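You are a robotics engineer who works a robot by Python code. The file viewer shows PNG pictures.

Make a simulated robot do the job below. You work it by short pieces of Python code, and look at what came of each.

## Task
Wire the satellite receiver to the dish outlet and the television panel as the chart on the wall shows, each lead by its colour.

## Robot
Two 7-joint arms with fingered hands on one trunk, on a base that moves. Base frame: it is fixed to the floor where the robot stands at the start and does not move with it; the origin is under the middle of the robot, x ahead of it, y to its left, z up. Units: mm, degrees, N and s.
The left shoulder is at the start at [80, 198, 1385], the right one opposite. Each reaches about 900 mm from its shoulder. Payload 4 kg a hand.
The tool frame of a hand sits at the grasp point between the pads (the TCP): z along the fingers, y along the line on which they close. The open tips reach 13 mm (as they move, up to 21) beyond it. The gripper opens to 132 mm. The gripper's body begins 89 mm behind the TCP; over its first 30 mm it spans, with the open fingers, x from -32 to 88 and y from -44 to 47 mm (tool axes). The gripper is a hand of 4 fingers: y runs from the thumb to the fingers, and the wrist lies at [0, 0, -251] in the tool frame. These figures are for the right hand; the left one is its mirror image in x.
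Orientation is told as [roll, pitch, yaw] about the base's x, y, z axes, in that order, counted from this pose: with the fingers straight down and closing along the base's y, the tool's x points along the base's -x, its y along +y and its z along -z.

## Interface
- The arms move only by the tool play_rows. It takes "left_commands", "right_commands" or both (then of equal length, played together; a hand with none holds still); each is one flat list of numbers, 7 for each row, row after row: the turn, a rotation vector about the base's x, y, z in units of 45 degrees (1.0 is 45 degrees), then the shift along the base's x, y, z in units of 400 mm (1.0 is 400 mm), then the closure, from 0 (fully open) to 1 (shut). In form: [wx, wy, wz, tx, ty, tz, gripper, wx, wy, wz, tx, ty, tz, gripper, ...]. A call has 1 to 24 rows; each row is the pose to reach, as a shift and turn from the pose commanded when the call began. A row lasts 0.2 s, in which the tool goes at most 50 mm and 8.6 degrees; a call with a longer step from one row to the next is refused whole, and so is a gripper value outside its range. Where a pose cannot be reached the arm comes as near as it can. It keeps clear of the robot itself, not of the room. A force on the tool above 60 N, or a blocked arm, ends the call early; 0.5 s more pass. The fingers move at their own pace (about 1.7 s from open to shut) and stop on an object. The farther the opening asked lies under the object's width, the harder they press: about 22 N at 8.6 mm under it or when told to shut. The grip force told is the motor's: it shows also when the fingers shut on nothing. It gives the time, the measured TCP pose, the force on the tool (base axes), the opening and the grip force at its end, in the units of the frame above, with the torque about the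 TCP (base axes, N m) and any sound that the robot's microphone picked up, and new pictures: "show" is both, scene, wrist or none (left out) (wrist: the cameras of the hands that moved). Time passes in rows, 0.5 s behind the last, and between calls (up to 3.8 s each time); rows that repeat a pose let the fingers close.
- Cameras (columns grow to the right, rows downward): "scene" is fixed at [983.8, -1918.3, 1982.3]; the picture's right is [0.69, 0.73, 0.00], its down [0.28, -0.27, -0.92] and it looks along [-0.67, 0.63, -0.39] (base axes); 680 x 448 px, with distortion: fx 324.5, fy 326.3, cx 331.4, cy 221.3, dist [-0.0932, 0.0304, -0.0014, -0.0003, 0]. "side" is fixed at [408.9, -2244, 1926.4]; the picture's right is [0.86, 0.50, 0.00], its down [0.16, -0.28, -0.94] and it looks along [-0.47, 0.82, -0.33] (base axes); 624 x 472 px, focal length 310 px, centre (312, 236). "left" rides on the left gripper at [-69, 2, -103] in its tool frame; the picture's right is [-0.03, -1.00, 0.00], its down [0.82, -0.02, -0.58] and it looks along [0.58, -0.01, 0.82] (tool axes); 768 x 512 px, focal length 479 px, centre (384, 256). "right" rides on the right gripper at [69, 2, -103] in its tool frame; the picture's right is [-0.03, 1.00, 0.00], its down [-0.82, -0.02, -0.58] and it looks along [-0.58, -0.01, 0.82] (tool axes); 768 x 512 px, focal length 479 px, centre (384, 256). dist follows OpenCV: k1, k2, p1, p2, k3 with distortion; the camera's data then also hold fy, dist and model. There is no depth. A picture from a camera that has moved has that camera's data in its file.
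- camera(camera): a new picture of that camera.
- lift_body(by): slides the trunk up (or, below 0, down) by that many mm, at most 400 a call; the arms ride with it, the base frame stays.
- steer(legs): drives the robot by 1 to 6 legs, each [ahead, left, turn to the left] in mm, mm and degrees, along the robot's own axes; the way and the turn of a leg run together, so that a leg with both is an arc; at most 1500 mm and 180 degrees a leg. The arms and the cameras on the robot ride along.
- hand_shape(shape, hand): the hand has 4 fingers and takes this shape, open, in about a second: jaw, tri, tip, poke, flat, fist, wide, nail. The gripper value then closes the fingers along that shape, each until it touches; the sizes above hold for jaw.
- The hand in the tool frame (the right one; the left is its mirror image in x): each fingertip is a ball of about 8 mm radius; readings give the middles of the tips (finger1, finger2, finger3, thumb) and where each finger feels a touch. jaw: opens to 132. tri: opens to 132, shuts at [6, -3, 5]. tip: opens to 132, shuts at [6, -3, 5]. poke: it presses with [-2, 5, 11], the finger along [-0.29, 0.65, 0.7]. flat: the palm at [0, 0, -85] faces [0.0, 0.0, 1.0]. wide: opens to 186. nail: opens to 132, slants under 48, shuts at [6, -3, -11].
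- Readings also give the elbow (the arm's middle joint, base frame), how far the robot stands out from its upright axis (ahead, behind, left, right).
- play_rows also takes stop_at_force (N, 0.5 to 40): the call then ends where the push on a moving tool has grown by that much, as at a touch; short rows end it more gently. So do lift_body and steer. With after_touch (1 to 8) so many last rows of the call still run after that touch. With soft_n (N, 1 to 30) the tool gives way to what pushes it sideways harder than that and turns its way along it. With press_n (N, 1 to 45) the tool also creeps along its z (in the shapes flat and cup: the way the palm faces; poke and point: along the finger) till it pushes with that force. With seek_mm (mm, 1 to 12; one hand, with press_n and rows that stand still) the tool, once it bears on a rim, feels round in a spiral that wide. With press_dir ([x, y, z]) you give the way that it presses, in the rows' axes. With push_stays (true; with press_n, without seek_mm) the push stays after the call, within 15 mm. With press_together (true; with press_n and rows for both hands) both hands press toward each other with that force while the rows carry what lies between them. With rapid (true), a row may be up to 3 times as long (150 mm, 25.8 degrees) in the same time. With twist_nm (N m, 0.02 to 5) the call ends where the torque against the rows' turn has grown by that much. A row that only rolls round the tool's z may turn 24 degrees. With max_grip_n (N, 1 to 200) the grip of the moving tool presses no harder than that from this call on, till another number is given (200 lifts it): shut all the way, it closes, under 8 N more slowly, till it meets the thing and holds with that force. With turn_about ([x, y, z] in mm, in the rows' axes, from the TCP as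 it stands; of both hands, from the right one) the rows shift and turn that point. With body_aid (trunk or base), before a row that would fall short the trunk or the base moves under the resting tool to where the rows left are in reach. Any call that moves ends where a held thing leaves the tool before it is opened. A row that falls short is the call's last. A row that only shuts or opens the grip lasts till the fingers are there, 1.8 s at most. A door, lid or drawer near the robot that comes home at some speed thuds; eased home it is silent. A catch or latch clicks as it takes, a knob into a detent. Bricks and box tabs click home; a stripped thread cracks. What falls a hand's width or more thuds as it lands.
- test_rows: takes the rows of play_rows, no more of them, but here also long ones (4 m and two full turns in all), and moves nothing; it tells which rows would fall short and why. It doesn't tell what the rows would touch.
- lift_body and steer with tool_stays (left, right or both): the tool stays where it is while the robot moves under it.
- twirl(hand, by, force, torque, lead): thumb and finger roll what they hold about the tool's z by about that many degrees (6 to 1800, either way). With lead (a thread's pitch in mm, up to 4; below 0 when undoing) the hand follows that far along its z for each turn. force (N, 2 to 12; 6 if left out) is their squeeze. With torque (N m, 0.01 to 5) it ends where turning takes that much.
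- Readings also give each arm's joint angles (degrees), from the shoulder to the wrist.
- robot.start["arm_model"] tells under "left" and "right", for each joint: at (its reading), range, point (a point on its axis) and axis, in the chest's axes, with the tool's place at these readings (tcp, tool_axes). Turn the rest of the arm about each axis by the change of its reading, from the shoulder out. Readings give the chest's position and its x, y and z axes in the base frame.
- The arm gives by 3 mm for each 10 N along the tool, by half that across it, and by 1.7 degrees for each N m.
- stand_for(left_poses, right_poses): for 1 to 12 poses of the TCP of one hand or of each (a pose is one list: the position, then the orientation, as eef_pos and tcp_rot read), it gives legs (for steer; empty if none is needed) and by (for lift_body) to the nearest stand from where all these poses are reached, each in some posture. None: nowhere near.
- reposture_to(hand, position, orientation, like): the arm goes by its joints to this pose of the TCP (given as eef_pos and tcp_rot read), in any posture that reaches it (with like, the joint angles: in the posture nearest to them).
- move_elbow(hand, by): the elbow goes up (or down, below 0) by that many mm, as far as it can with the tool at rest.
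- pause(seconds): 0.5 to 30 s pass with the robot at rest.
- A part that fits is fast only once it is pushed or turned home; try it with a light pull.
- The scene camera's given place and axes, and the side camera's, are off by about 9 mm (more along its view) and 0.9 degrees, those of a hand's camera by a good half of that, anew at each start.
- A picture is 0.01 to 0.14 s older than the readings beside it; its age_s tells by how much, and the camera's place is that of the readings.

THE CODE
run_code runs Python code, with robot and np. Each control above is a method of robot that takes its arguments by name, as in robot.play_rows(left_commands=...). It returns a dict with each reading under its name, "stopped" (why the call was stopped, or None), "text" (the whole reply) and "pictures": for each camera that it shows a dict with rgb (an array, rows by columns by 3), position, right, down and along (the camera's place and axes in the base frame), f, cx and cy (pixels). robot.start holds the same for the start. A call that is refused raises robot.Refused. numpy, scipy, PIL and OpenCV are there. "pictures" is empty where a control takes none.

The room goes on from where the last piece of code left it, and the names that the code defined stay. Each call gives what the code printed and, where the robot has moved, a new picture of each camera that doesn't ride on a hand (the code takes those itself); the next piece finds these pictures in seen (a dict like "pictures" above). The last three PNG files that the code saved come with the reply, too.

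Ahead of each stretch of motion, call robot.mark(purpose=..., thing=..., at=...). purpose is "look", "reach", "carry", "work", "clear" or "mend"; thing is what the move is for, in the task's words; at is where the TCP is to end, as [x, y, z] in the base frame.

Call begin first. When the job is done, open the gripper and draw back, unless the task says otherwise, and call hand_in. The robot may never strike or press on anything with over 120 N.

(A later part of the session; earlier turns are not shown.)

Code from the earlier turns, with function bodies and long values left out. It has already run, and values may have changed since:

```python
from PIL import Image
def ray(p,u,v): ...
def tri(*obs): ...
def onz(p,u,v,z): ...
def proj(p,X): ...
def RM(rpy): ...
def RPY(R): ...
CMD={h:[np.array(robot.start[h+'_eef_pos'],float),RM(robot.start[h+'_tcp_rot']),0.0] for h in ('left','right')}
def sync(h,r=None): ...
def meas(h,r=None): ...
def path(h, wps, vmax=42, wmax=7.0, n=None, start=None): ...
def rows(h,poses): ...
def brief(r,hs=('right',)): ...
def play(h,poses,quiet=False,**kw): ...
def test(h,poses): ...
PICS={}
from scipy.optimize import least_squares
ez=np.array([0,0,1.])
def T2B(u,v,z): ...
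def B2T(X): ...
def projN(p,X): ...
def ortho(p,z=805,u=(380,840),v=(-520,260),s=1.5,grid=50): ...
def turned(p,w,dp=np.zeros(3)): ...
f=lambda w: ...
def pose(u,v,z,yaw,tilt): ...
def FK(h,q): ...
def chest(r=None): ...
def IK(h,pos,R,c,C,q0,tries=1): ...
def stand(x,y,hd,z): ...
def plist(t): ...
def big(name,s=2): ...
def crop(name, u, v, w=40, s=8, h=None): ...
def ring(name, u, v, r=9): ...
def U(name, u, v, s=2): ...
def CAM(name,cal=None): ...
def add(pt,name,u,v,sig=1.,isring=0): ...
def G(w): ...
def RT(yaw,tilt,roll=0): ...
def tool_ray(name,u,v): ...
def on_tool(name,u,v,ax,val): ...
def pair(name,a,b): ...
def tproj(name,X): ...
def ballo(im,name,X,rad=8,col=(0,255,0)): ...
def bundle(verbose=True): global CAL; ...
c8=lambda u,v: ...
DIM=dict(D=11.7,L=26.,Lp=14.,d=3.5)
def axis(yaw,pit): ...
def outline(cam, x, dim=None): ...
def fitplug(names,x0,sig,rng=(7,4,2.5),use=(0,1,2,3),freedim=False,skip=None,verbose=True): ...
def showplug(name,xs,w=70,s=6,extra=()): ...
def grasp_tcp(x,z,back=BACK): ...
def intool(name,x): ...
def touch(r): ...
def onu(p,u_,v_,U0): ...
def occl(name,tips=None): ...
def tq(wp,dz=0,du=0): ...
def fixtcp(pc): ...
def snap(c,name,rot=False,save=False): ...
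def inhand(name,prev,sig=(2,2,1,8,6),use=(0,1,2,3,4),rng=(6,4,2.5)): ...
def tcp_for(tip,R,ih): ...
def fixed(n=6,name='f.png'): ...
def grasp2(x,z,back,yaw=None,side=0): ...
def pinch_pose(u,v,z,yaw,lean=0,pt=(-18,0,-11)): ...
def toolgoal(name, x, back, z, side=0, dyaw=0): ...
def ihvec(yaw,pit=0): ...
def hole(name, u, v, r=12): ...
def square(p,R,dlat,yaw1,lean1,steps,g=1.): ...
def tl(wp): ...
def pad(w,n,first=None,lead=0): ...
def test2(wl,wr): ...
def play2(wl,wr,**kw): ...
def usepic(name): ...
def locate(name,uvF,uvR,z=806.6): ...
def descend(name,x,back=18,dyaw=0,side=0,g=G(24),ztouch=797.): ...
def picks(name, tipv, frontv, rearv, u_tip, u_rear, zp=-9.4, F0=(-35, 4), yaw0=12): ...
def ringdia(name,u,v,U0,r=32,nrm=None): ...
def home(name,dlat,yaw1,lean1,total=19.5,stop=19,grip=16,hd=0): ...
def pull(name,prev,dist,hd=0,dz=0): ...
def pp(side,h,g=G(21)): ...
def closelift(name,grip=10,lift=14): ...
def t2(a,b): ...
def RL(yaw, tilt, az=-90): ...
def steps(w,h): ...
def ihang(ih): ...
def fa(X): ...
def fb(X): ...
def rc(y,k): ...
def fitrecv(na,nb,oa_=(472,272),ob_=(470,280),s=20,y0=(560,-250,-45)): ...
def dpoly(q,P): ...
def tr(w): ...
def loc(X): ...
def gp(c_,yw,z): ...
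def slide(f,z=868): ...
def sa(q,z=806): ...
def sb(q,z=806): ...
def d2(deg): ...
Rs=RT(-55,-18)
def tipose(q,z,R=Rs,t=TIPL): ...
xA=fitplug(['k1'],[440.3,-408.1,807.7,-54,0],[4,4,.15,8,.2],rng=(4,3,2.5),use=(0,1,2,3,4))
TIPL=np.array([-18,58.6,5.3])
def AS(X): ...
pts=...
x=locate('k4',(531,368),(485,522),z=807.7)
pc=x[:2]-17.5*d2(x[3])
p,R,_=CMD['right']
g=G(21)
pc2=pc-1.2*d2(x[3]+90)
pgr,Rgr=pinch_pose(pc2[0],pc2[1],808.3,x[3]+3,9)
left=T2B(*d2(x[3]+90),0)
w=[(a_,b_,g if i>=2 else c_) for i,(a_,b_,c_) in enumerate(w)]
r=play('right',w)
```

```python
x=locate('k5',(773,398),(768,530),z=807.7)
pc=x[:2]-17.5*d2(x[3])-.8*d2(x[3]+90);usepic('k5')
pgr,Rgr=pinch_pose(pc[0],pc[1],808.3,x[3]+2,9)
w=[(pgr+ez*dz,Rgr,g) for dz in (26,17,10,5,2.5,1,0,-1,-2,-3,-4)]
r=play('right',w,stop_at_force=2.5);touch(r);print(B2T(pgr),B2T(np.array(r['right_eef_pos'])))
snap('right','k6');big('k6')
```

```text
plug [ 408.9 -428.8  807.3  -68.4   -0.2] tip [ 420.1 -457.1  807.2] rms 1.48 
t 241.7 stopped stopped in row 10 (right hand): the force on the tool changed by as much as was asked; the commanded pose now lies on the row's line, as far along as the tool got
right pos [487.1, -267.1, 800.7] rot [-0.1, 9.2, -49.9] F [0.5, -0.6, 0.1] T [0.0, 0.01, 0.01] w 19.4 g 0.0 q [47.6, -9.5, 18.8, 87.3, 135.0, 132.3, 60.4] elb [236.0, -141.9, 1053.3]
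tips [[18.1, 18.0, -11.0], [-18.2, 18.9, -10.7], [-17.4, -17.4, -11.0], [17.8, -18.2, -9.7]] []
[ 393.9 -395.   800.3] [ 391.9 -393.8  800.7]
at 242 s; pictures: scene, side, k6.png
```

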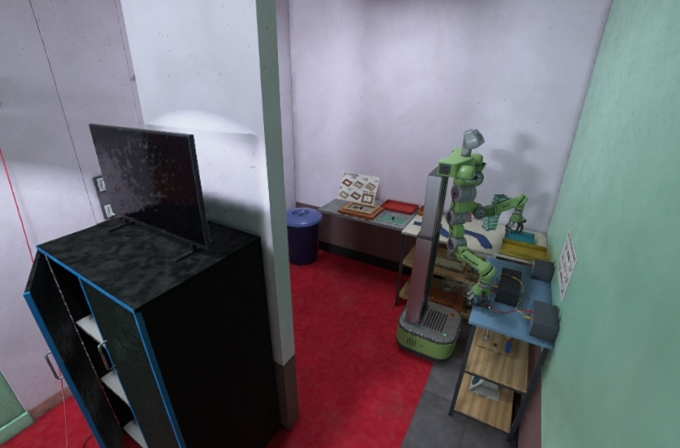

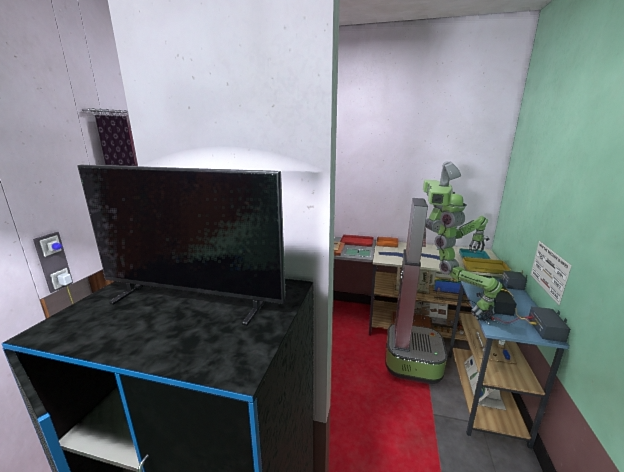

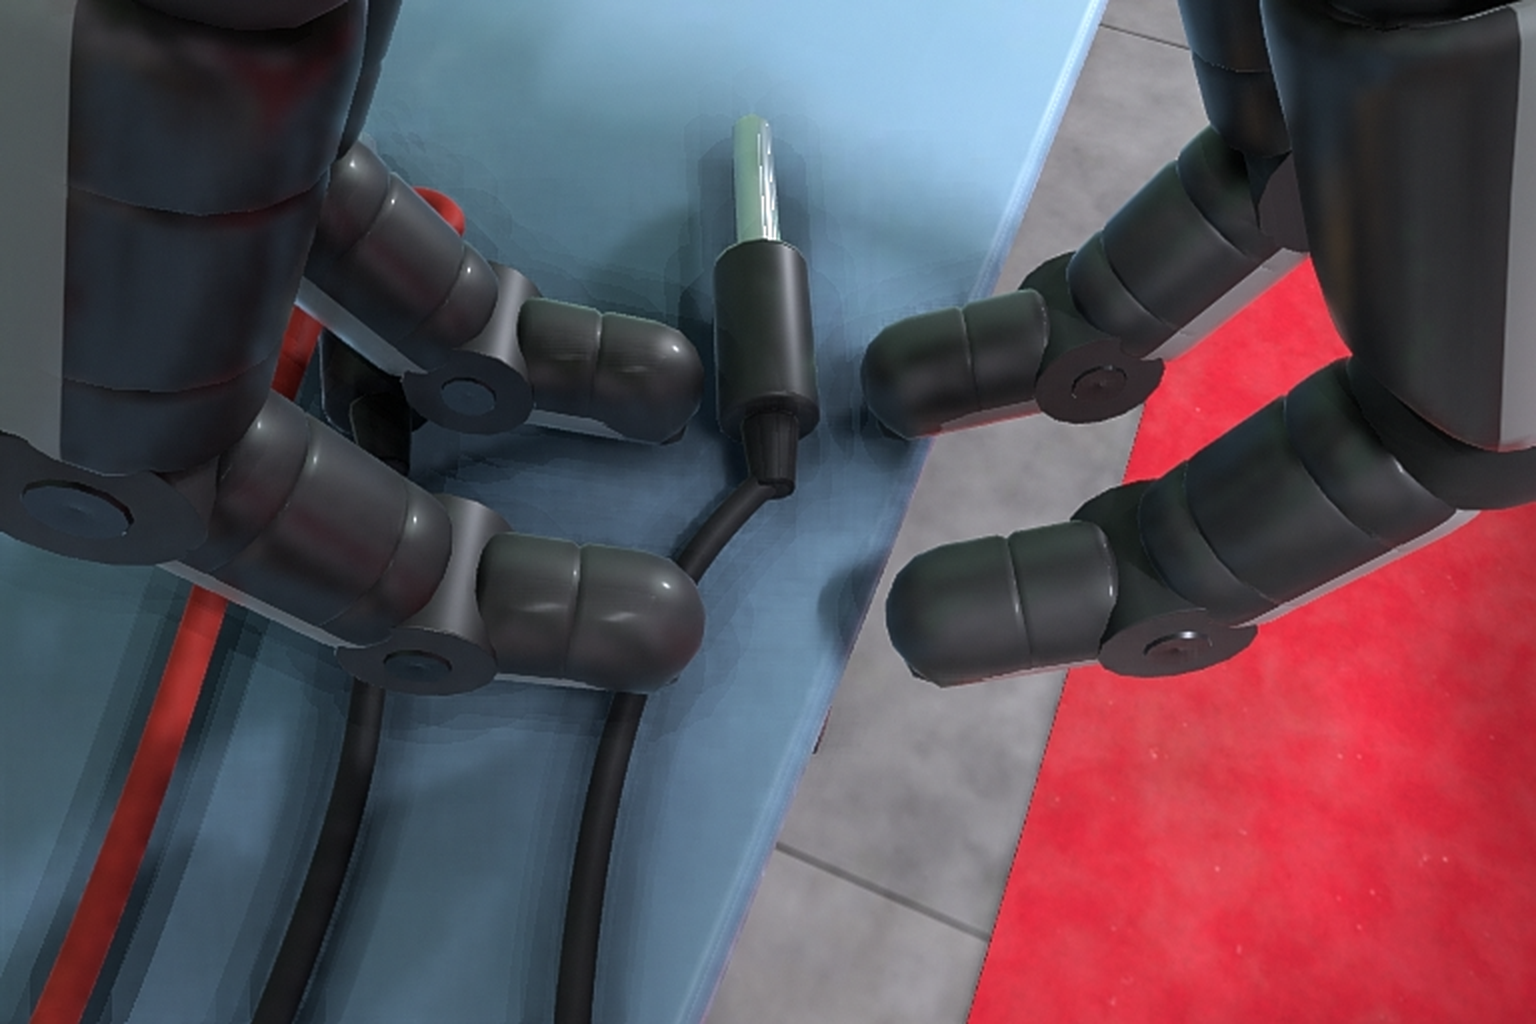

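```python
p,R,_=CMD['right'];p2=p+T2B(*(d2(x[3])*2+d2(x[3]+90)*1.2),0)
r=play('right',[(p2,R,g)]+[(p2,R,1.)]*6,press_n=2.5,press_dir=[0,0,-1],max_grip_n=12,quiet=True);touch(r);sync('right')
p,R,_=CMD['right']
r=play('right',[(p+ez*d_,R,1.) for d_ in (2,7,15)]);touch(r)
snap('right','k7');big('k7');crop('k7',385,150,70,5,h=110).point(lambda v:min(255,int(255*(v/255)**.7))).save('z.png')
```

```text
tips [[18.0, 4.4, -11.2], [-18.3, 11.8, -11.5], [-18.0, -12.6, -11.8], [18.7, -6.4, -11.9]] ['left_mean force: [-0.07, 0.1, 0.18]', 'right_mean force: [-0.13, 0.01, 1.46]', 'right_touch: [-, [-19.3, 7.5, -12.1], [-18.8, -8.7, -11.6], -]']
t 245.4 stopped None
right pos [488.8, -268.7, 813.3] rot [-0.1, 9.3, -49.9] F [0.5, -0.4, -0.4] T [0.01, 0.0, -0.03] w 3.6 g 12.3 q [47.7, -10.0, 20.7, 87.9, 132.6, 135.9, 58.1] elb [237.1, -144.0, 1053.0]
tips [[18.0, 4.4, -11.2], [-18.3, 11.8, -11.5], [-18.0, -12.6, -11.8], [18.7, -6.4, -11.9]] ['right_touch: [-, [-17.7, 7.6, -11.8], [-19.0, -8.0, -12.7], -]']
at 245 s; pictures: scene, side, k7.png, z.png
```

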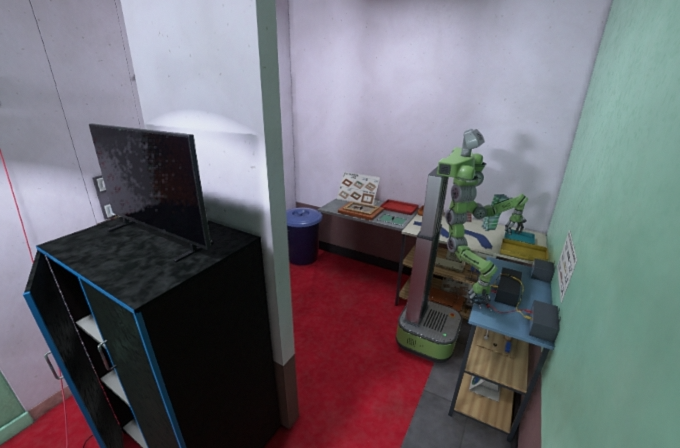

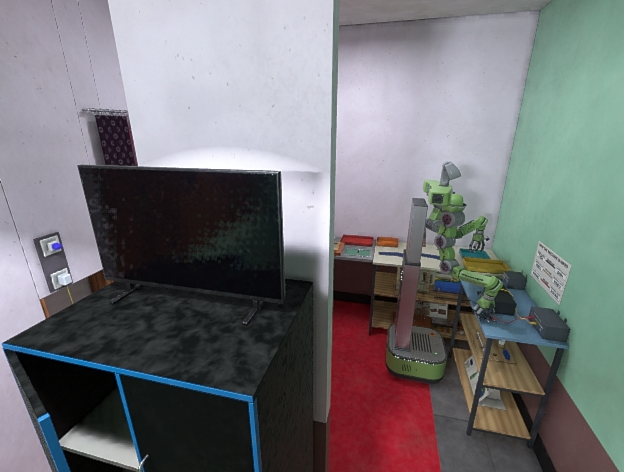

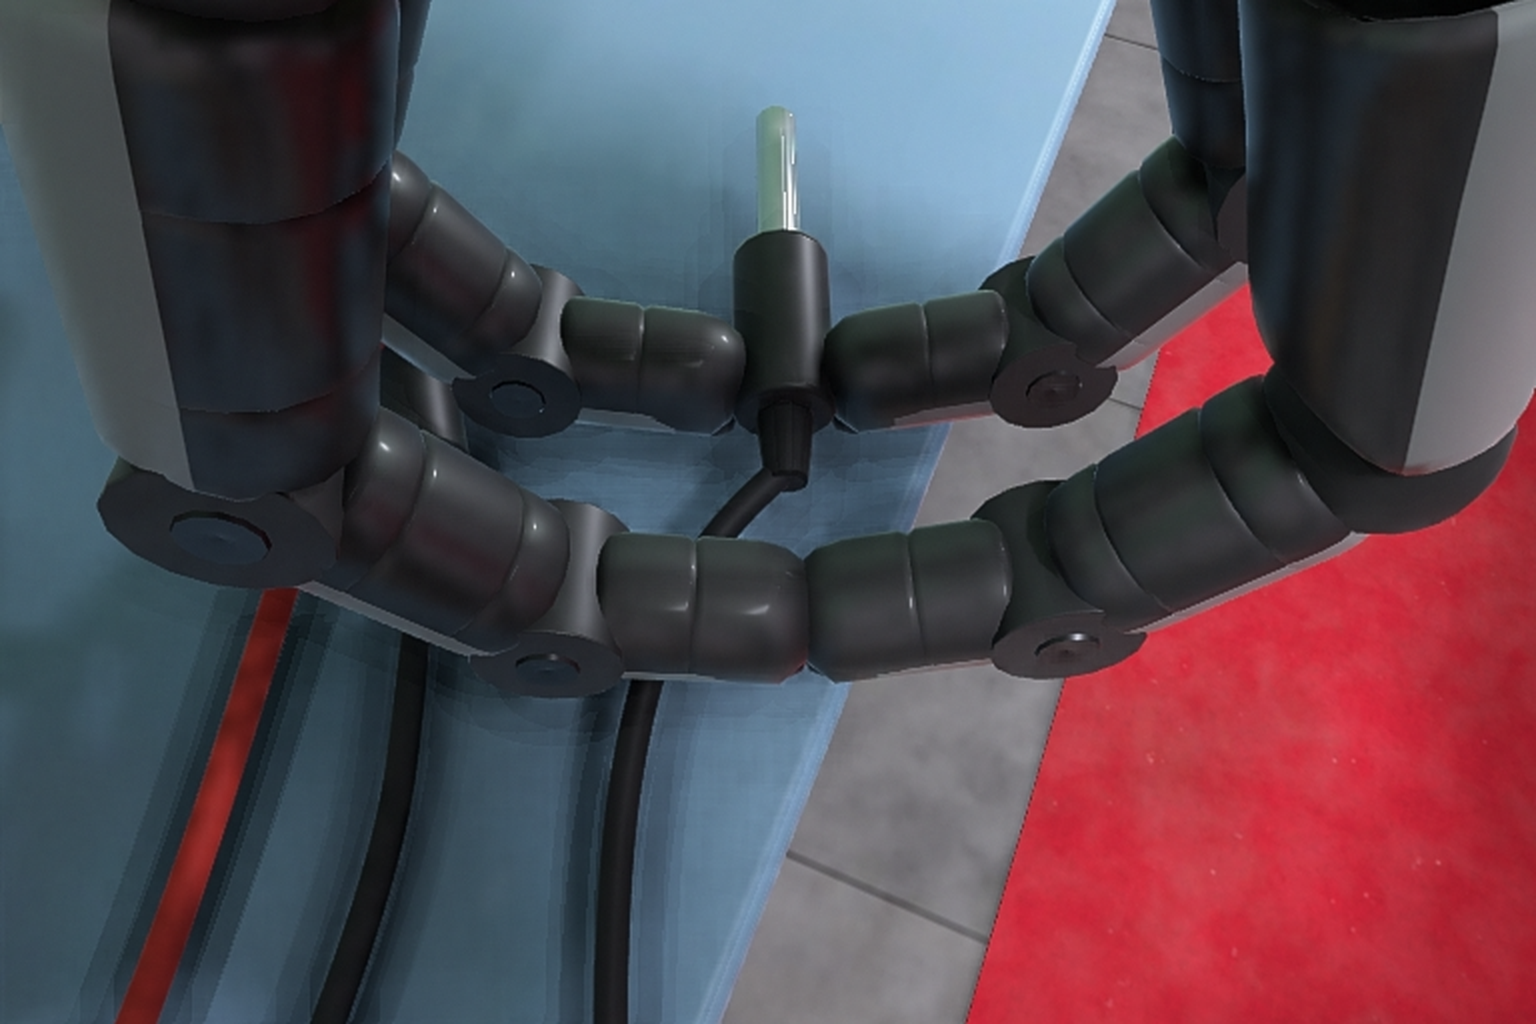

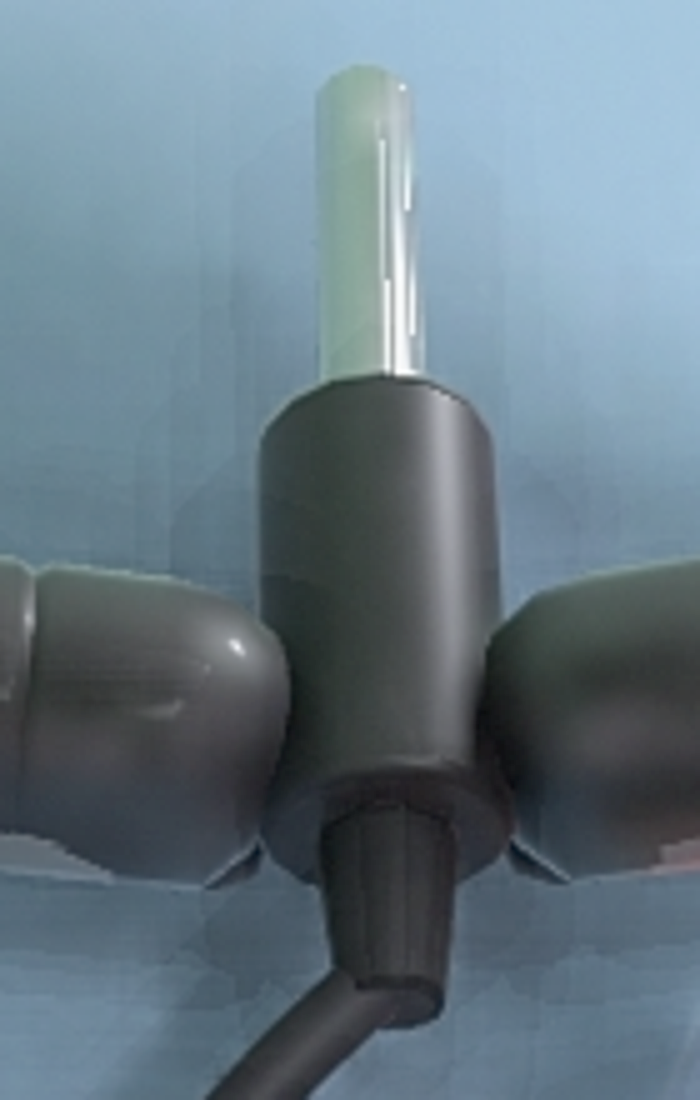

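```python
def picksB(name,tipv,frontv,rearv,u_tip,u_rear,zp=-11.5,F0=(-38,0),yaw0=0,wid=None):
    p,Rt=PICS[name]['tcp'];o_=Rt.T@(CAM(name)['position']-p);Rr=DIM['D']/2;Lp=DIM['Lp'];rp=DIM['d']/2
    def f(y):
        a=ihvec(y[2],y[3]);F=np.array([y[0],y[1],0.]);F[2]=zp+a[2]*((y[0]+18)/a[0])
        w=o_-F;e1=w-a*(w@a);e1/=np.linalg.norm(e1)
        C=F+a*(Lp-rp);vd=(C-o_)/np.linalg.norm(C-o_);up=a-vd*(a@vd);up/=np.linalg.norm(up)
        t=tproj(name,C+up*rp);fr=tproj(name,F+e1*Rr);re=tproj(name,F-a*26+e1*Rr);rc_=tproj(name,F-a*26)
        f.F,f.a=F,a;f.w=np.linalg.norm(tproj(name,F-a*6+np.cross(a,e1)*Rr)-tproj(name,F-a*6-np.cross(a,e1)*Rr))
        return [t[1]-tipv,fr[1]-frontv,re[1]-rearv,t[0]-u_tip,rc_[0]-u_rear]
    s=least_squares(f,[F0[0],F0[1],yaw0,0]);f(s.x);print('F',f.F,'yaw,pitch',s.x[2:],'res',s.fun,'tip',f.F+f.a*Lp,'width px',round(f.w,1));return f.F,f.a
def c2(x0,y0,s,u,v): return (x0+u/s)*2,(y0+v/s)*2
print('measured width',(497-259)/5*2)
for zp in (-10,-11.5,-13):
    ih=picksB('k7',c2(315,40,5,0,66)[1],c2(315,40,5,0,376)[1],c2(315,40,5,0,757)[1],c2(315,40,5,364,0)[0],c2(315,40,5,386,0)[0],zp=zp)
# same check on the table picture k6
x6=fitplug(['k6'],np.r_[x[:2]+[-2,1],807.7,x[3],0],[4,4,.15,8,.2],rng=(8,5,3,2.5),use=(0,1,2,3,4),freedim=True)
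```

```text
measured width 95.2
F [-38.7   0.1 -13. ] yaw,pitch [-0.4  8.3] res [ 0.8 -1.9  1.  -0.   0. ] tip [-68.8  -0.1 -17.4] width px 94.6
F [-37.4   0.1 -14.1] yaw,pitch [-0.5  7.7] res [ 1.  -2.4  1.3 -0.   0. ] tip [-67.5  -0.1 -18.2] width px 95.8
F [-36.    0.2 -15.2] yaw,pitch [-0.5  7.1] res [ 1.2 -2.9  1.5 -0.   0. ] tip [-66.2  -0.1 -19. ] width px 97.0
plug [ 409.8 -428.5  807.6  -68.3   -0.6] tip [ 421.2 -456.9  807.3] rms 2.58 {'D': np.float64(13.669233806373377), 'L': 26.0, 'Lp': np.float64(30.637449526678097), 'd': 6.0}
at 245 s; pictures: none, as the robot has not moved
```

```python
ih=picksB('k7',c2(315,40,5,0,66)[1],c2(315,40,5,0,376)[1],c2(315,40,5,0,757)[1],c2(315,40,5,364,0)[0],c2(315,40,5,386,0)[0],zp=-11)
def tipof(ih): return ih[0]+ih[1]*DIM['Lp']
def tcp_for(tip,R,ih): return np.array(tip)-R@tipof(ih)
usepic('k7');yw,pt=ihang(ih)
Rg=RT(0,-pt);pg=tcp_for(T2B(468,-81,842),Rg,ih);print(B2T(pg))
wr=path('right',[(T2B(402,-385,880),RT(-62,-8),1.),(T2B(415,-320,945),RT(-45,-5),1.),(T2B(415,-180,945),RT(-18,-5),1.),(T2B(402,-95,890),RT(-3,-7),1.),(pg,Rg,1.)],n=20,vmax=35)
gl=G(46);RLh=RT(-110,20);pL=T2B(562,-102,915)
wl=path('left',[(T2B(565,200,975),RT(-88,10),gl),(T2B(565,20,955),RT(-103,16),gl),(T2B(563,-85,930),RT(-109,20),gl),(pL,RLh,gl)],n=18)
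wl=pad(wl,20,first=tuple(CMD['left']),lead=2)
print(steps(wl,'left'),steps(wr,'right'),t2(wl,wr))
for ln in (8,5,3):
    Rh=RT(0,-ln);print(ln,t2(wl[1::2]+[(pL-ez*5,RLh,gl)],wr[1::2]+[(T2B(452,-81,823),Rh,1.)]))
for x_ in (-18,18):
    for y_ in (-31,31): print(B2T(pL+RLh@np.array([x_,y_,5])))
```

```text
F [-37.9   0.1 -13.8] yaw,pitch [-0.4  7.9] res [ 0.9 -2.2  1.2 -0.   0. ] tip [-68.   -0.1 -17.9] width px 95.4
[398.2 -80.9 833.6]
(np.float64(33.185082623501515), np.float64(5.530847103916914)) (np.float64(25.096489685812166), np.float64(4.840037296549487)) right hand would fall short: row 10, 11, 12, 13, 14, 15, 16, 17 (row 10: the arm would meet the robot's body; short by 24.0 mm and 5.0 degrees; anothe
8 right hand would fall short: row 5, 6, 7, 8 (row 5: the arm would meet the robot's body; short by 24.0 mm and 5.0 degrees; another posture of the arm 
5 right hand would fall short: row 5, 6, 7, 8 (row 5: the arm would meet the robot's body; short by 24.0 mm and 5.0 degrees; another posture of the arm 
3 right hand would fall short: row 5, 6, 7, 8 (row 5: the arm would meet the robot's body; short by 24.0 mm and 5.0 degrees; another posture of the arm 
[ 526.5 -108.9  916.5]
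[ 584.8 -130.1  916.5]
[538.1 -77.1 904.1]
[596.3 -98.3 904.1]
at 245 s; pictures: scene, side
```

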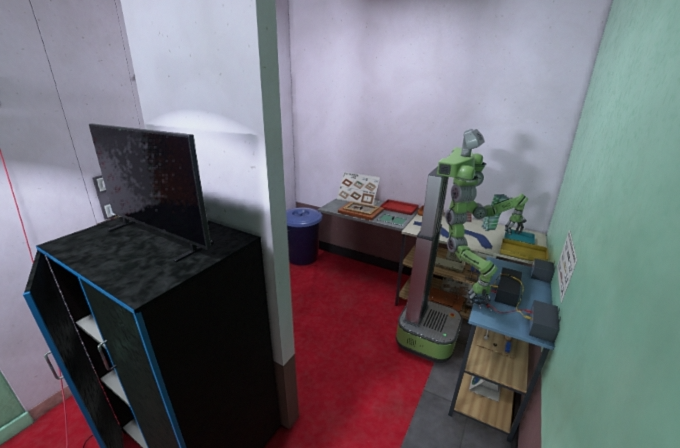

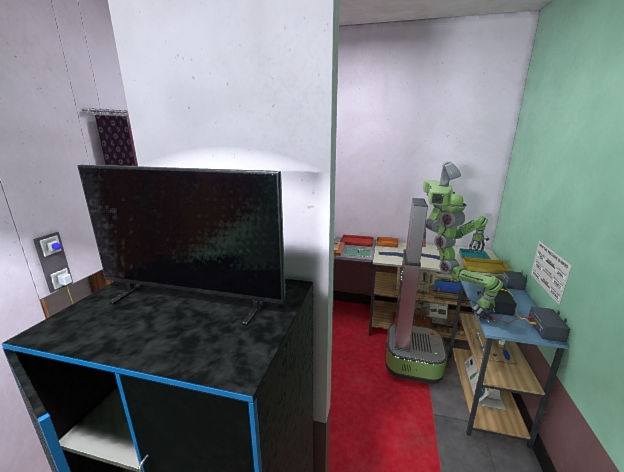

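```python
for zz,uu in ((905,420),(890,412),(880,408)):
    wr=path('right',[(T2B(400,-385,865),RT(-64,-8),1.),(T2B(uu,-320,zz),RT(-58,-8),1.),(T2B(uu,-170,zz),RT(-35,-8),1.),(T2B(402,-95,zz-20),RT(-8,-8),1.),(pg,Rg,1.)],n=20,vmax=30)
    print(zz,uu,steps(wr,'right'),t2(wl,wr))
    for ln in (8,4):
        Rh=RT(0,-ln);print('  ',ln,t2(wl[1::2]+[(pL-ez*5,RLh,gl)],wr[1::2]+[(T2B(452,-81,823),Rh,1.)]))
```

```text
905 420 (np.float64(24.551453904471245), np.float64(5.728672577709954)) every row is in reach
   8 every row is in reach
   4 every row is in reach
890 412 (np.float64(23.331646934451197), np.float64(5.444050951371952)) every row is in reach
   8 every row is in reach
   4 every row is in reach
880 408 (np.float64(22.873281424936774), np.float64(5.337098999151902)) every row is in reach
   8 every row is in reach
   4 every row is in reach
at 245 s; pictures: scene, side
```

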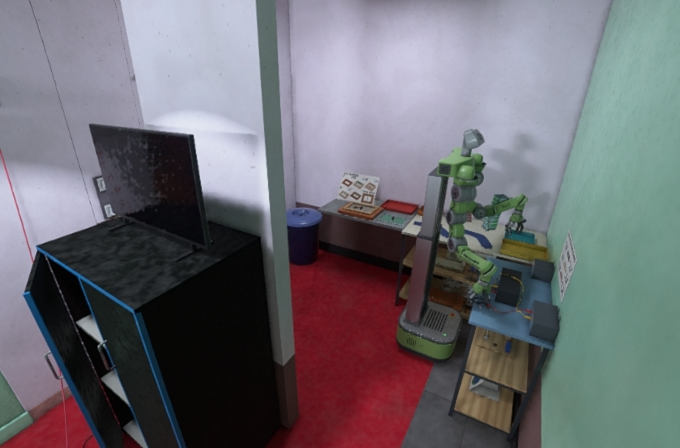

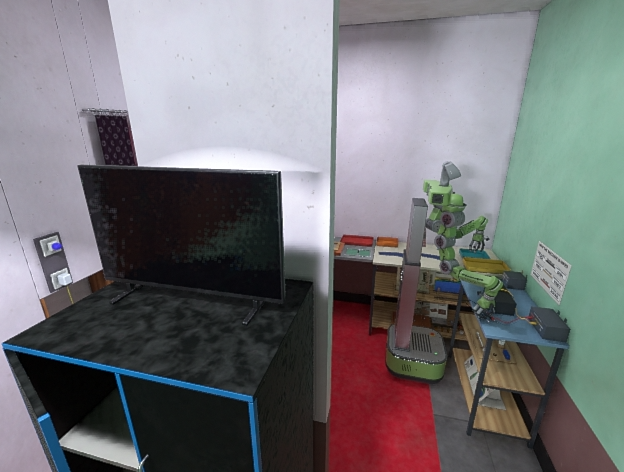

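```python
zz,uu=905,420
wr=path('right',[(T2B(402,-385,870),RT(-64,-8),1.),(T2B(uu,-320,zz),RT(-58,-8),1.),(T2B(uu,-170,zz),RT(-35,-8),1.),(T2B(405,-95,zz-20),RT(-8,-8),1.),(pg,Rg,1.)],n=20,vmax=30)
print(t2(wl,wr))
robot.mark(purpose='carry',thing='black lead',at=[float(v) for v in pg])
r=play2(wl,wr);touch(r)
snap('right','q0');big('q0');snap('left','l4');Image.fromarray(PICS['l4']['rgb']).resize((1536,1024),Image.LANCZOS).save('l4.png');fixed()
```

```text
every row is in reach
t 250.4 stopped None
left pos [570.5, 57.7, 920.1] rot [0.1, -20.0, -93.4] F [0.3, -0.5, 0.1] T [0.0, 0.01, -0.03] w 46.1 g 0.0 q [-30.5, 12.8, 27.6, 66.2, 154.9, 126.3, 150.9] elb [265.0, 211.2, 1108.3]
right pos [405.0, 36.1, 832.9] rot [0.0, 7.8, 16.3] F [-0.1, -0.5, 0.9] T [-0.01, -0.02, -0.01] w 3.6 g 11.9 q [-20.9, -22.6, 20.2, 105.1, 128.3, 140.5, 57.0] elb [177.2, -142.7, 1053.6]
tips [[18.0, 4.4, -11.2], [-18.3, 11.8, -11.5], [-18.0, -12.6, -11.8], [18.7, -6.4, -11.9]] ['right_touch: [-, [-18.0, 7.2, -12.0], [-19.5, -6.3, -12.0], -]']
at 250 s; pictures: scene, side, q0.png, l4.png, f.png
```

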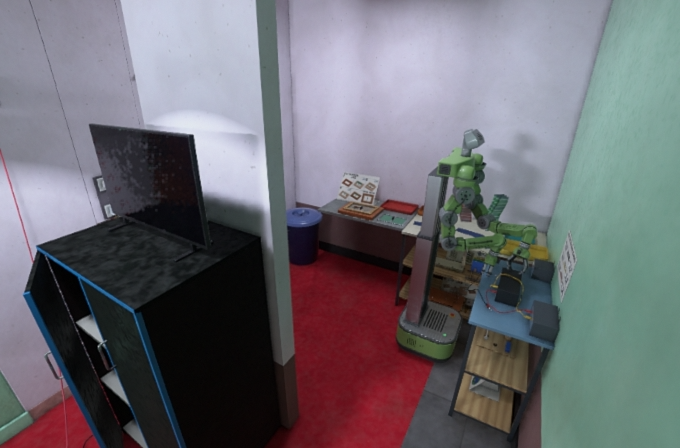

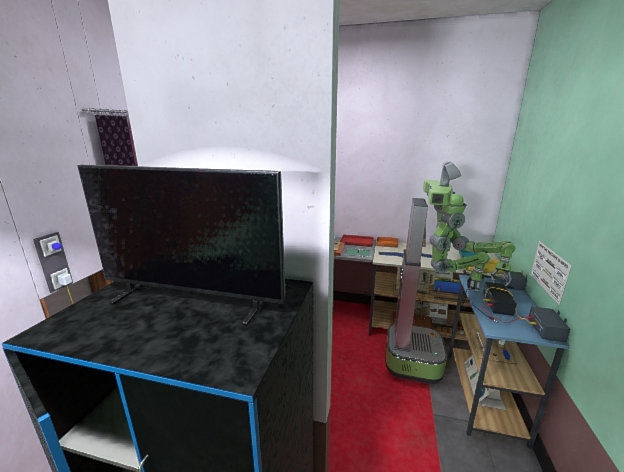

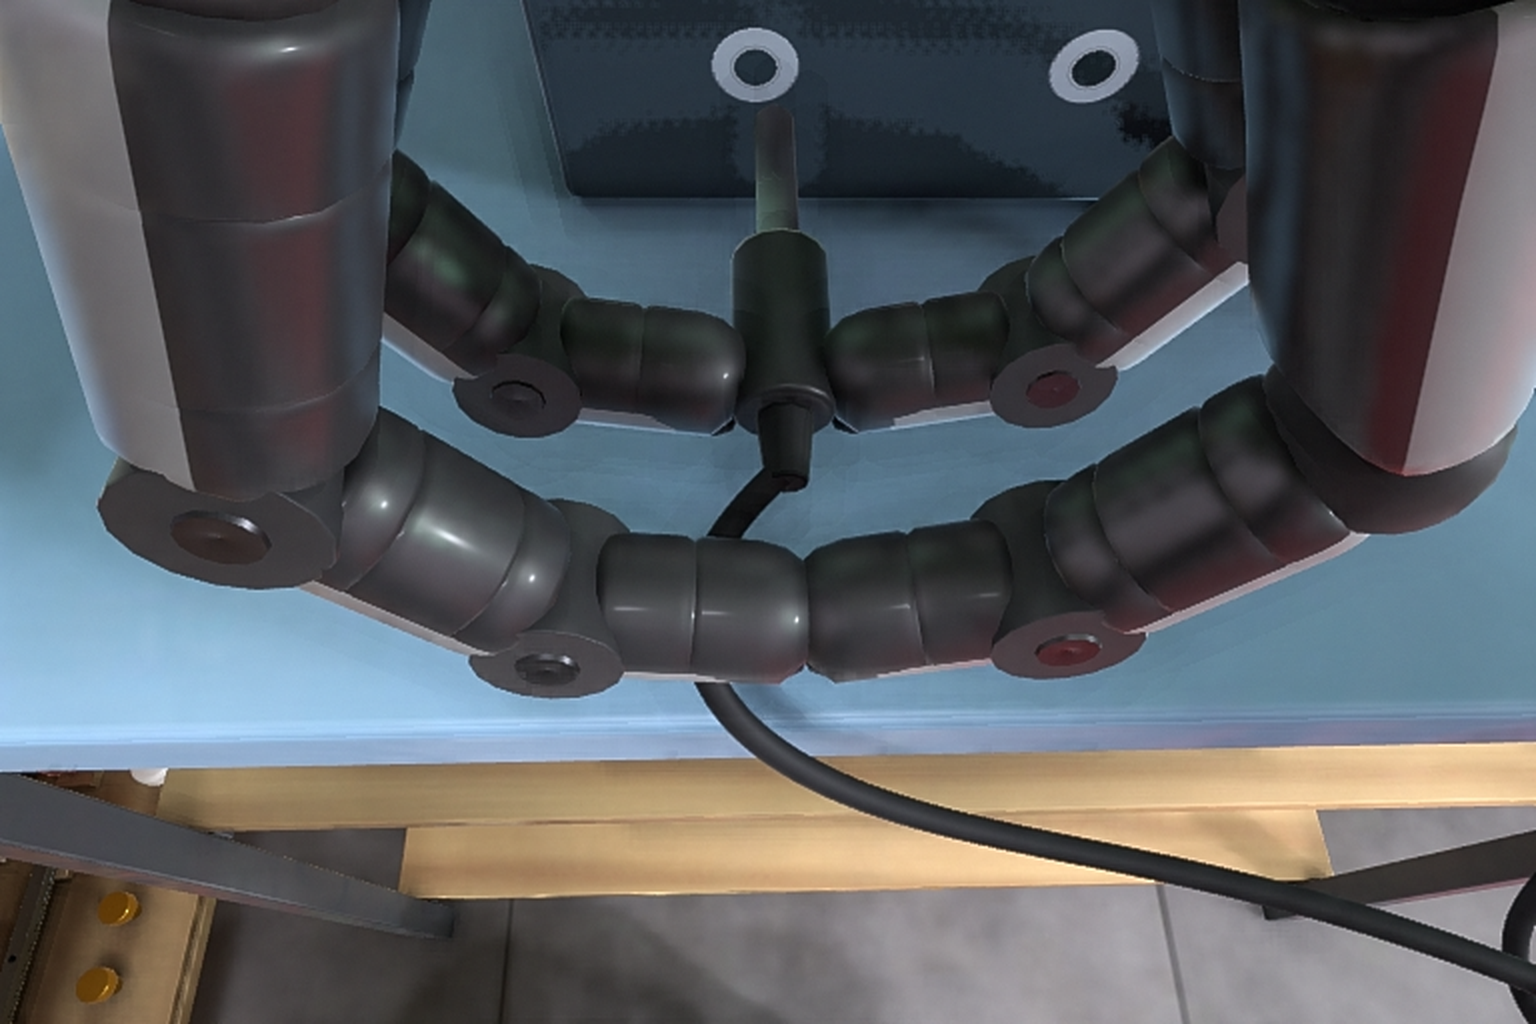

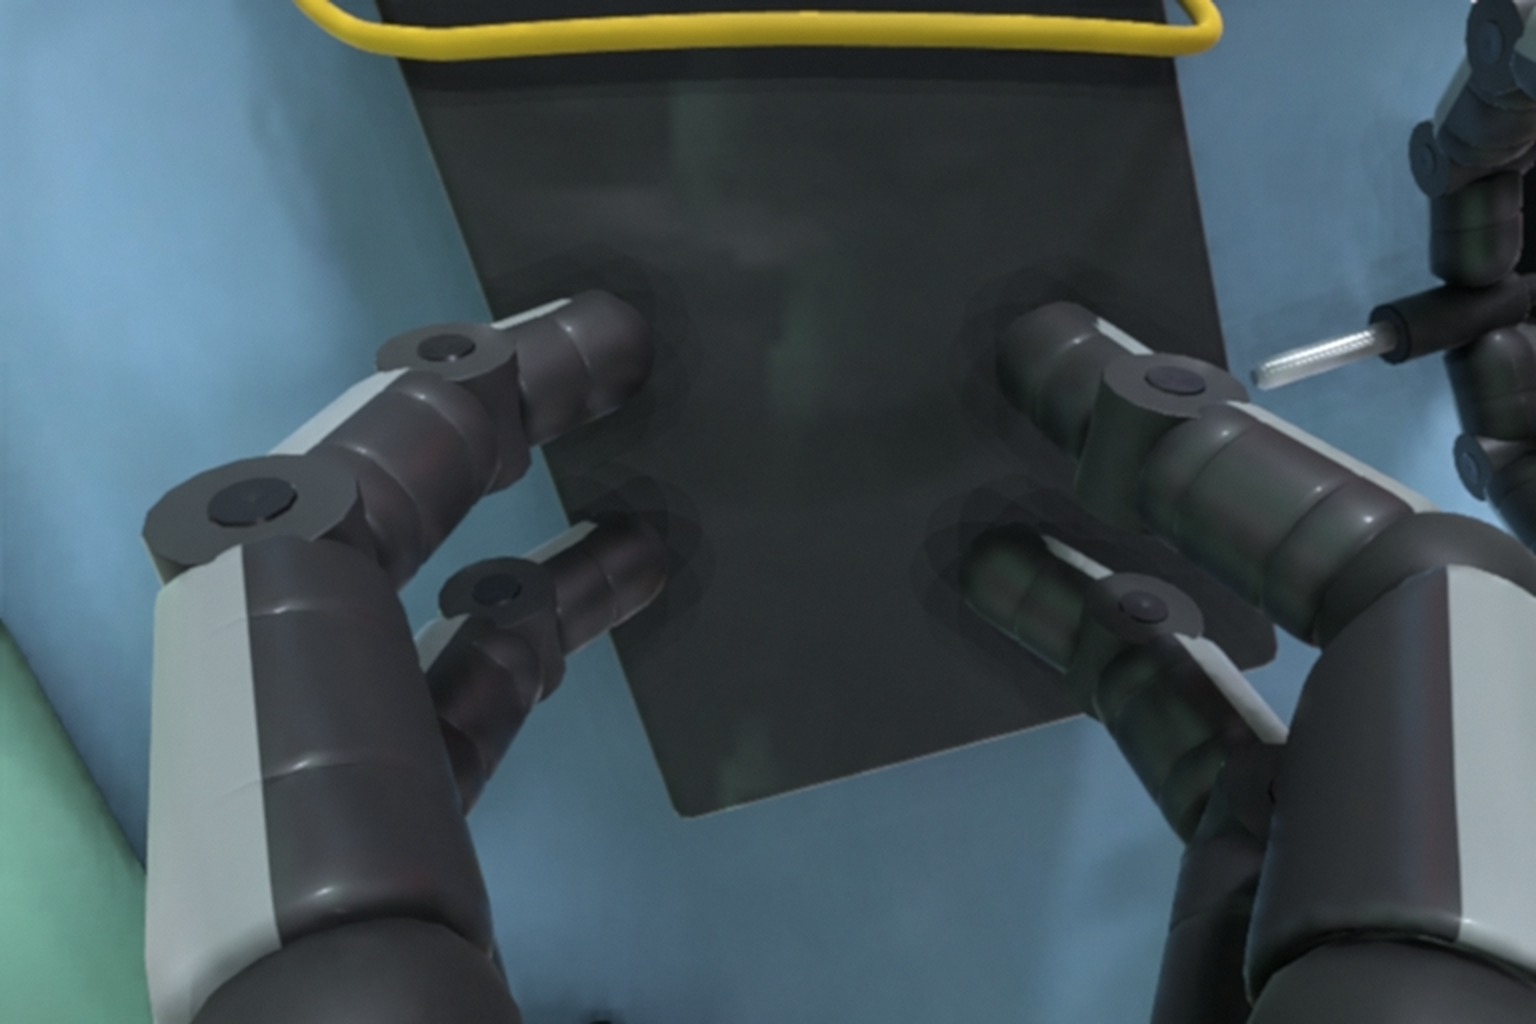

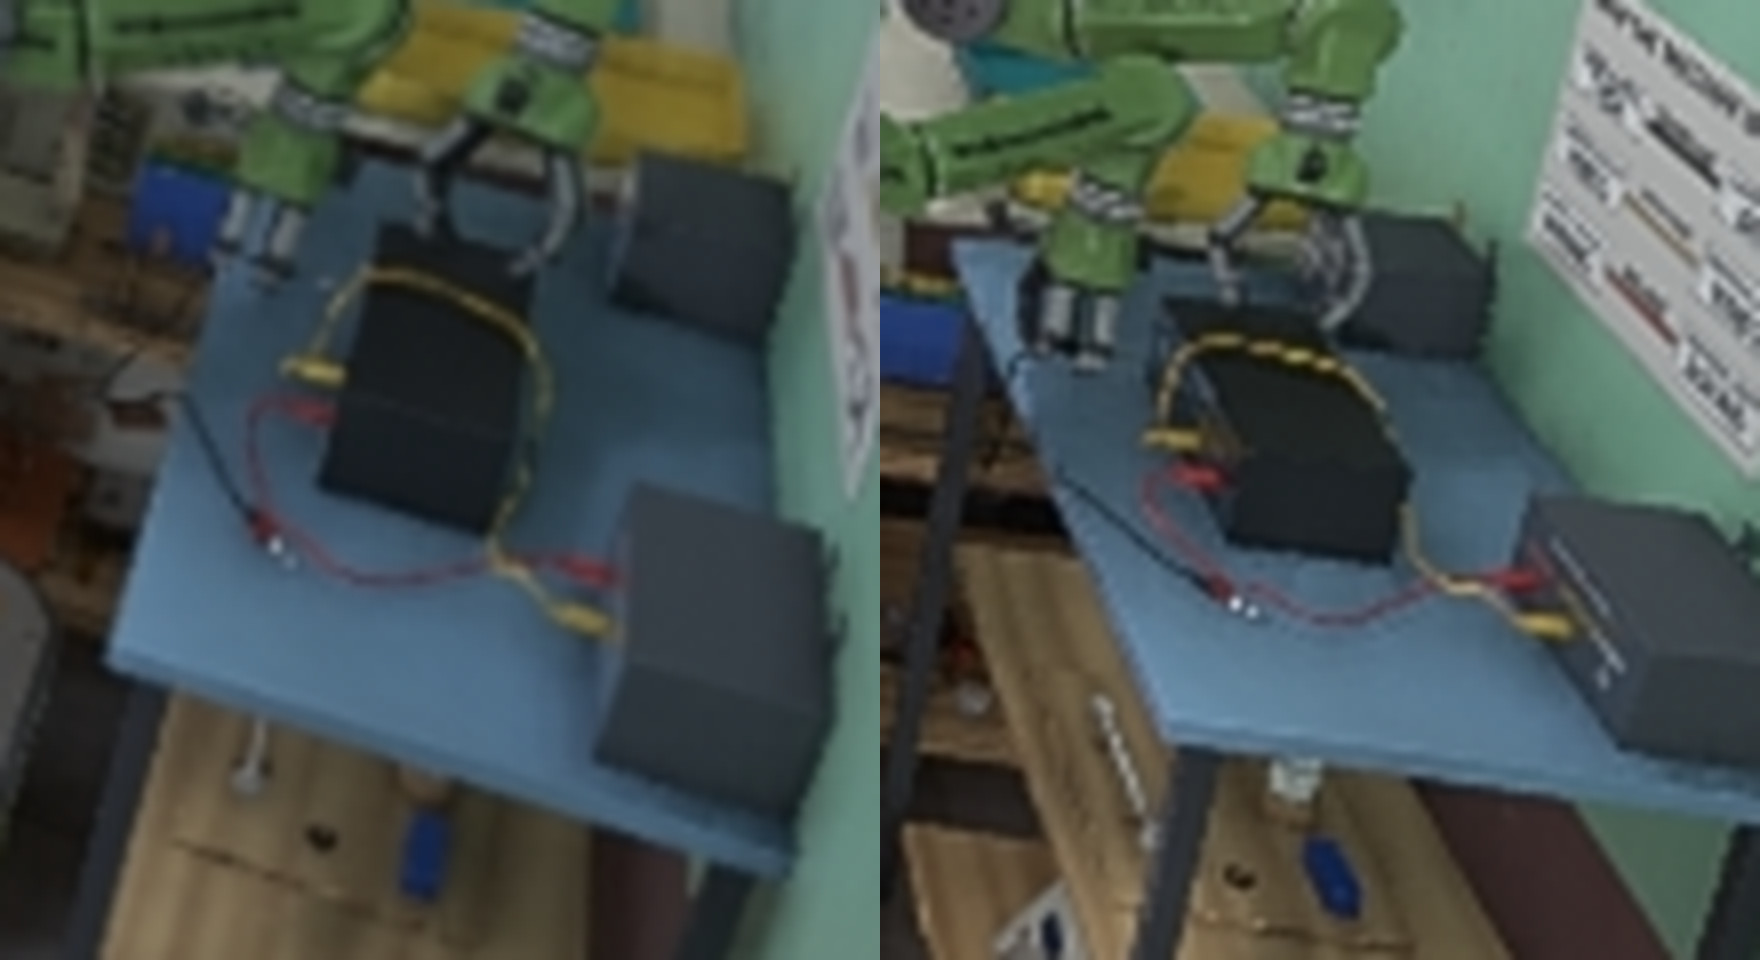

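```python
sync('left');pl_,Rl_,_=CMD['left']
robot.mark(purpose='work',thing='satellite receiver',at=[float(v) for v in pl_-ez*10])
r=play('left',[(pl_-ez*4,Rl_,gl)]+[(pl_-ez*8,Rl_,gl)]*6,press_n=28,press_dir=[0,0,-1],push_stays=True);sync('left');touch(r)
ims=[robot.camera(camera='right')['pictures']['right']['rgb'].astype(float) for _ in range(6)]
snap('right','q1');PICS['q1']['rgb']=np.mean(ims,0).astype(np.uint8)
crop('q1',385,115,70,5,h=110).point(lambda v:min(255,int(255*(v/255)**.7))).save('z.png')
h=hole('q1',756,67,r=15);print(h)
for U0 in (486,488,490): print(U0,ringdia('q1',h[0],h[1],U0,r=30),B2T(onu(*U('q1',h[0],h[1]),U0)))
print('bottom edge',B2T(onz(*U('q1',590,197),801)),B2T(onz(*U('q1',1080,200),801)))
```

```text
t 252.3 stopped None
left pos [571.1, 55.9, 911.4] rot [0.0, -19.7, -93.2] F [-5.1, -0.9, 28.9] T [0.53, 0.46, -0.05] w 46.0 g 0.0 q [-30.6, 14.5, 25.5, 64.5, 156.2, 123.5, 152.0] elb [270.1, 210.9, 1110.5]
tips [[18.0, 4.4, -11.2], [-18.3, 11.8, -11.5], [-18.0, -12.6, -11.8], [18.7, -6.4, -11.9]] ['left_mean force: [-3.53, -1.13, 27.3]', 'left_still pressing with: 28', 'left_touch: [-, [22.7, 29.2, 13.6], [23.0, -31.6, 13.6], -]', 'right_mean force: [0.02, -0.08, 0.03]', 'right_touch: [-, [-18.2, 7.2, -11.8], [-19.1, -7.6, -12.1], -]']
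(758.5075378417969, 64.45468139648438, array([18. , 20.9]))
486 (array([-78.7, 836.5,   7.4]), np.float64(340.18837505855544)) [486.  -78.7 836.4]
488 (array([-78.7, 835. ,   7.5]), np.float64(340.18837505855544)) [488.  -78.8 834.9]
490 (array([-78.8, 833.5,   7.6]), np.float64(340.18837505855544)) [490.  -78.8 833.4]
bottom edge [491.6 -43.5 801. ] [ 488.8 -145.9  801. ]
at 252 s; pictures: scene, side, z.png
```

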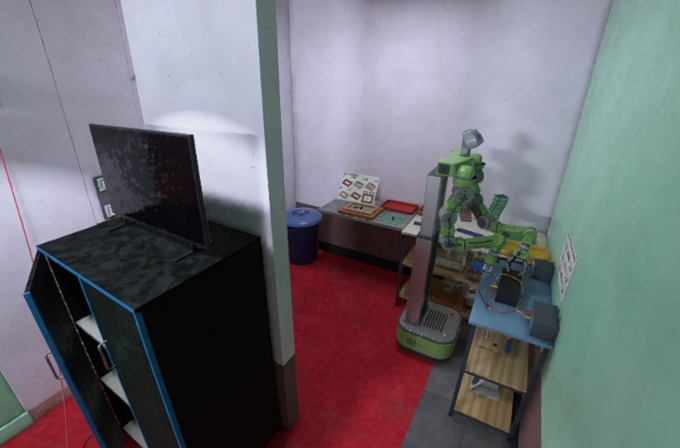

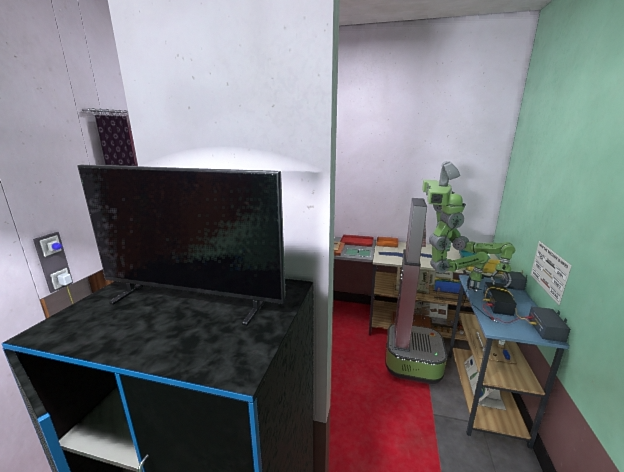

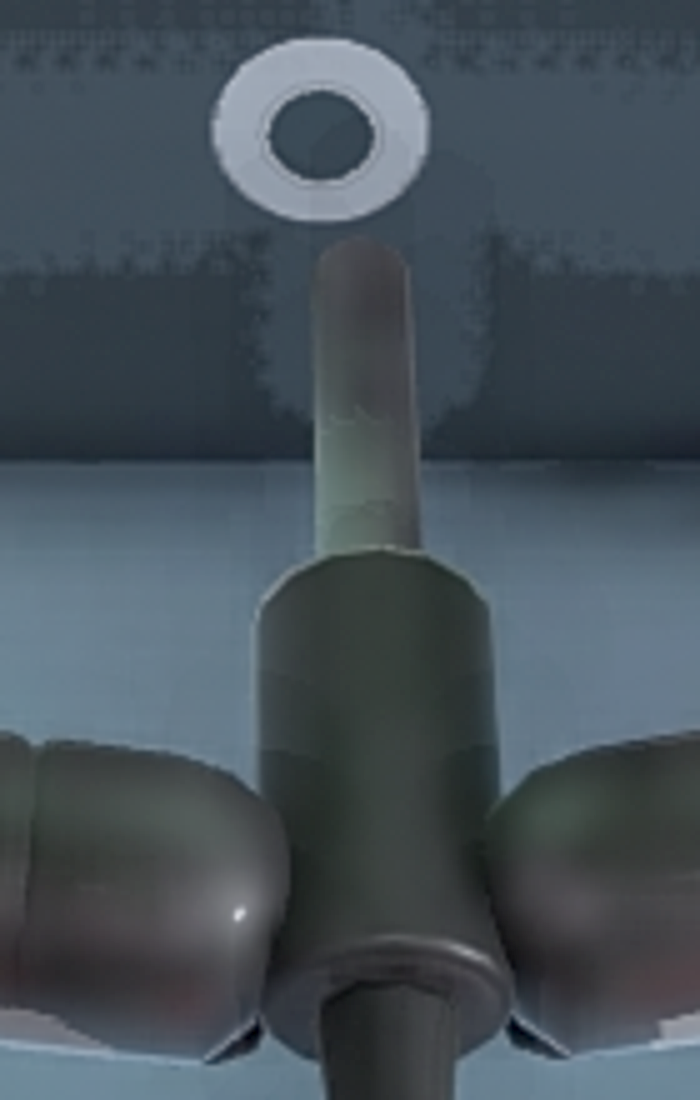

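```python
ih=picksB('q1',c2(315,5,5,0,238)[1],c2(315,5,5,0,548)[1],c2(315,5,5,0,935)[1],c2(315,5,5,362,0)[0],c2(315,5,5,386,0)[0],zp=-11)
yw,pt=ihang(ih);usepic('q1');p,R,_=CMD['right'];print('tip',B2T(p+R@tipof(ih)))
HD=-1.3;R1=RT(HD-yw,-pt);H=T2B(490.3,-78.8,833.4);a=axis(HD,0)
w=[(tcp_for(H+a*s+ez*dz,R1,ih),R1,1.) for s,dz in ((-17,5),(-11,1.5),(-6,0),(-3,0),(-1,0),(1,0),(3,0),(5,0),(7,0))]
robot.mark(purpose='work',thing='black lead',at=[float(v) for v in w[-1][0]+a*24])
r=play('right',w,stop_at_force=4);touch(r);print('F table',B2T(np.array(r['right_ft_force'])))
snap('right','q2');big('q2');crop('q2',385,115,70,5,h=110).point(lambda v:min(255,int(255*(v/255)**.7))).save('z.png')
p,R=PICS['q2']['tcp'];print('tip',B2T(p+R@tipof(ih)),'pinch',B2T(p+R@np.array([-18,-.3,-11])))
```

```text
F [-37.8   0.2 -13.9] yaw,pitch [-0.3  8.3] res [ 0.5 -1.3  0.7 -0.   0. ] tip [-67.9   0.  -18.3] width px 95.4
tip [466.3 -81.  842.7]
t 255.5 stopped None
right pos [433.8, 47.1, 825.9] rot [0.2, 8.3, 15.4] F [-0.9, -0.3, 0.1] T [-0.02, 0.0, 0.02] w 3.6 g 12.3 q [-18.6, -15.9, 19.0, 98.4, 129.3, 139.4, 56.6] elb [200.2, -126.0, 1052.8]
tips [[18.0, 4.4, -11.2], [-18.3, 11.8, -11.5], [-18.0, -12.6, -11.8], [18.7, -6.4, -11.9]] ['left_still pressing with: 28', 'left_touch: [-, [23.1, 31.1, 14.2], [23.4, -31.1, 13.7], -]', 'right_touch: [-, [-19.6, 6.9, -11.6], [-18.1, -6.5, -11.4], -]']
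F table [-0.9 -0.   0.1]
tip [499.7 -80.5 832.2] pinch [449.3 -80.  832.1]
at 256 s; pictures: scene, side, q2.png, z.png
```

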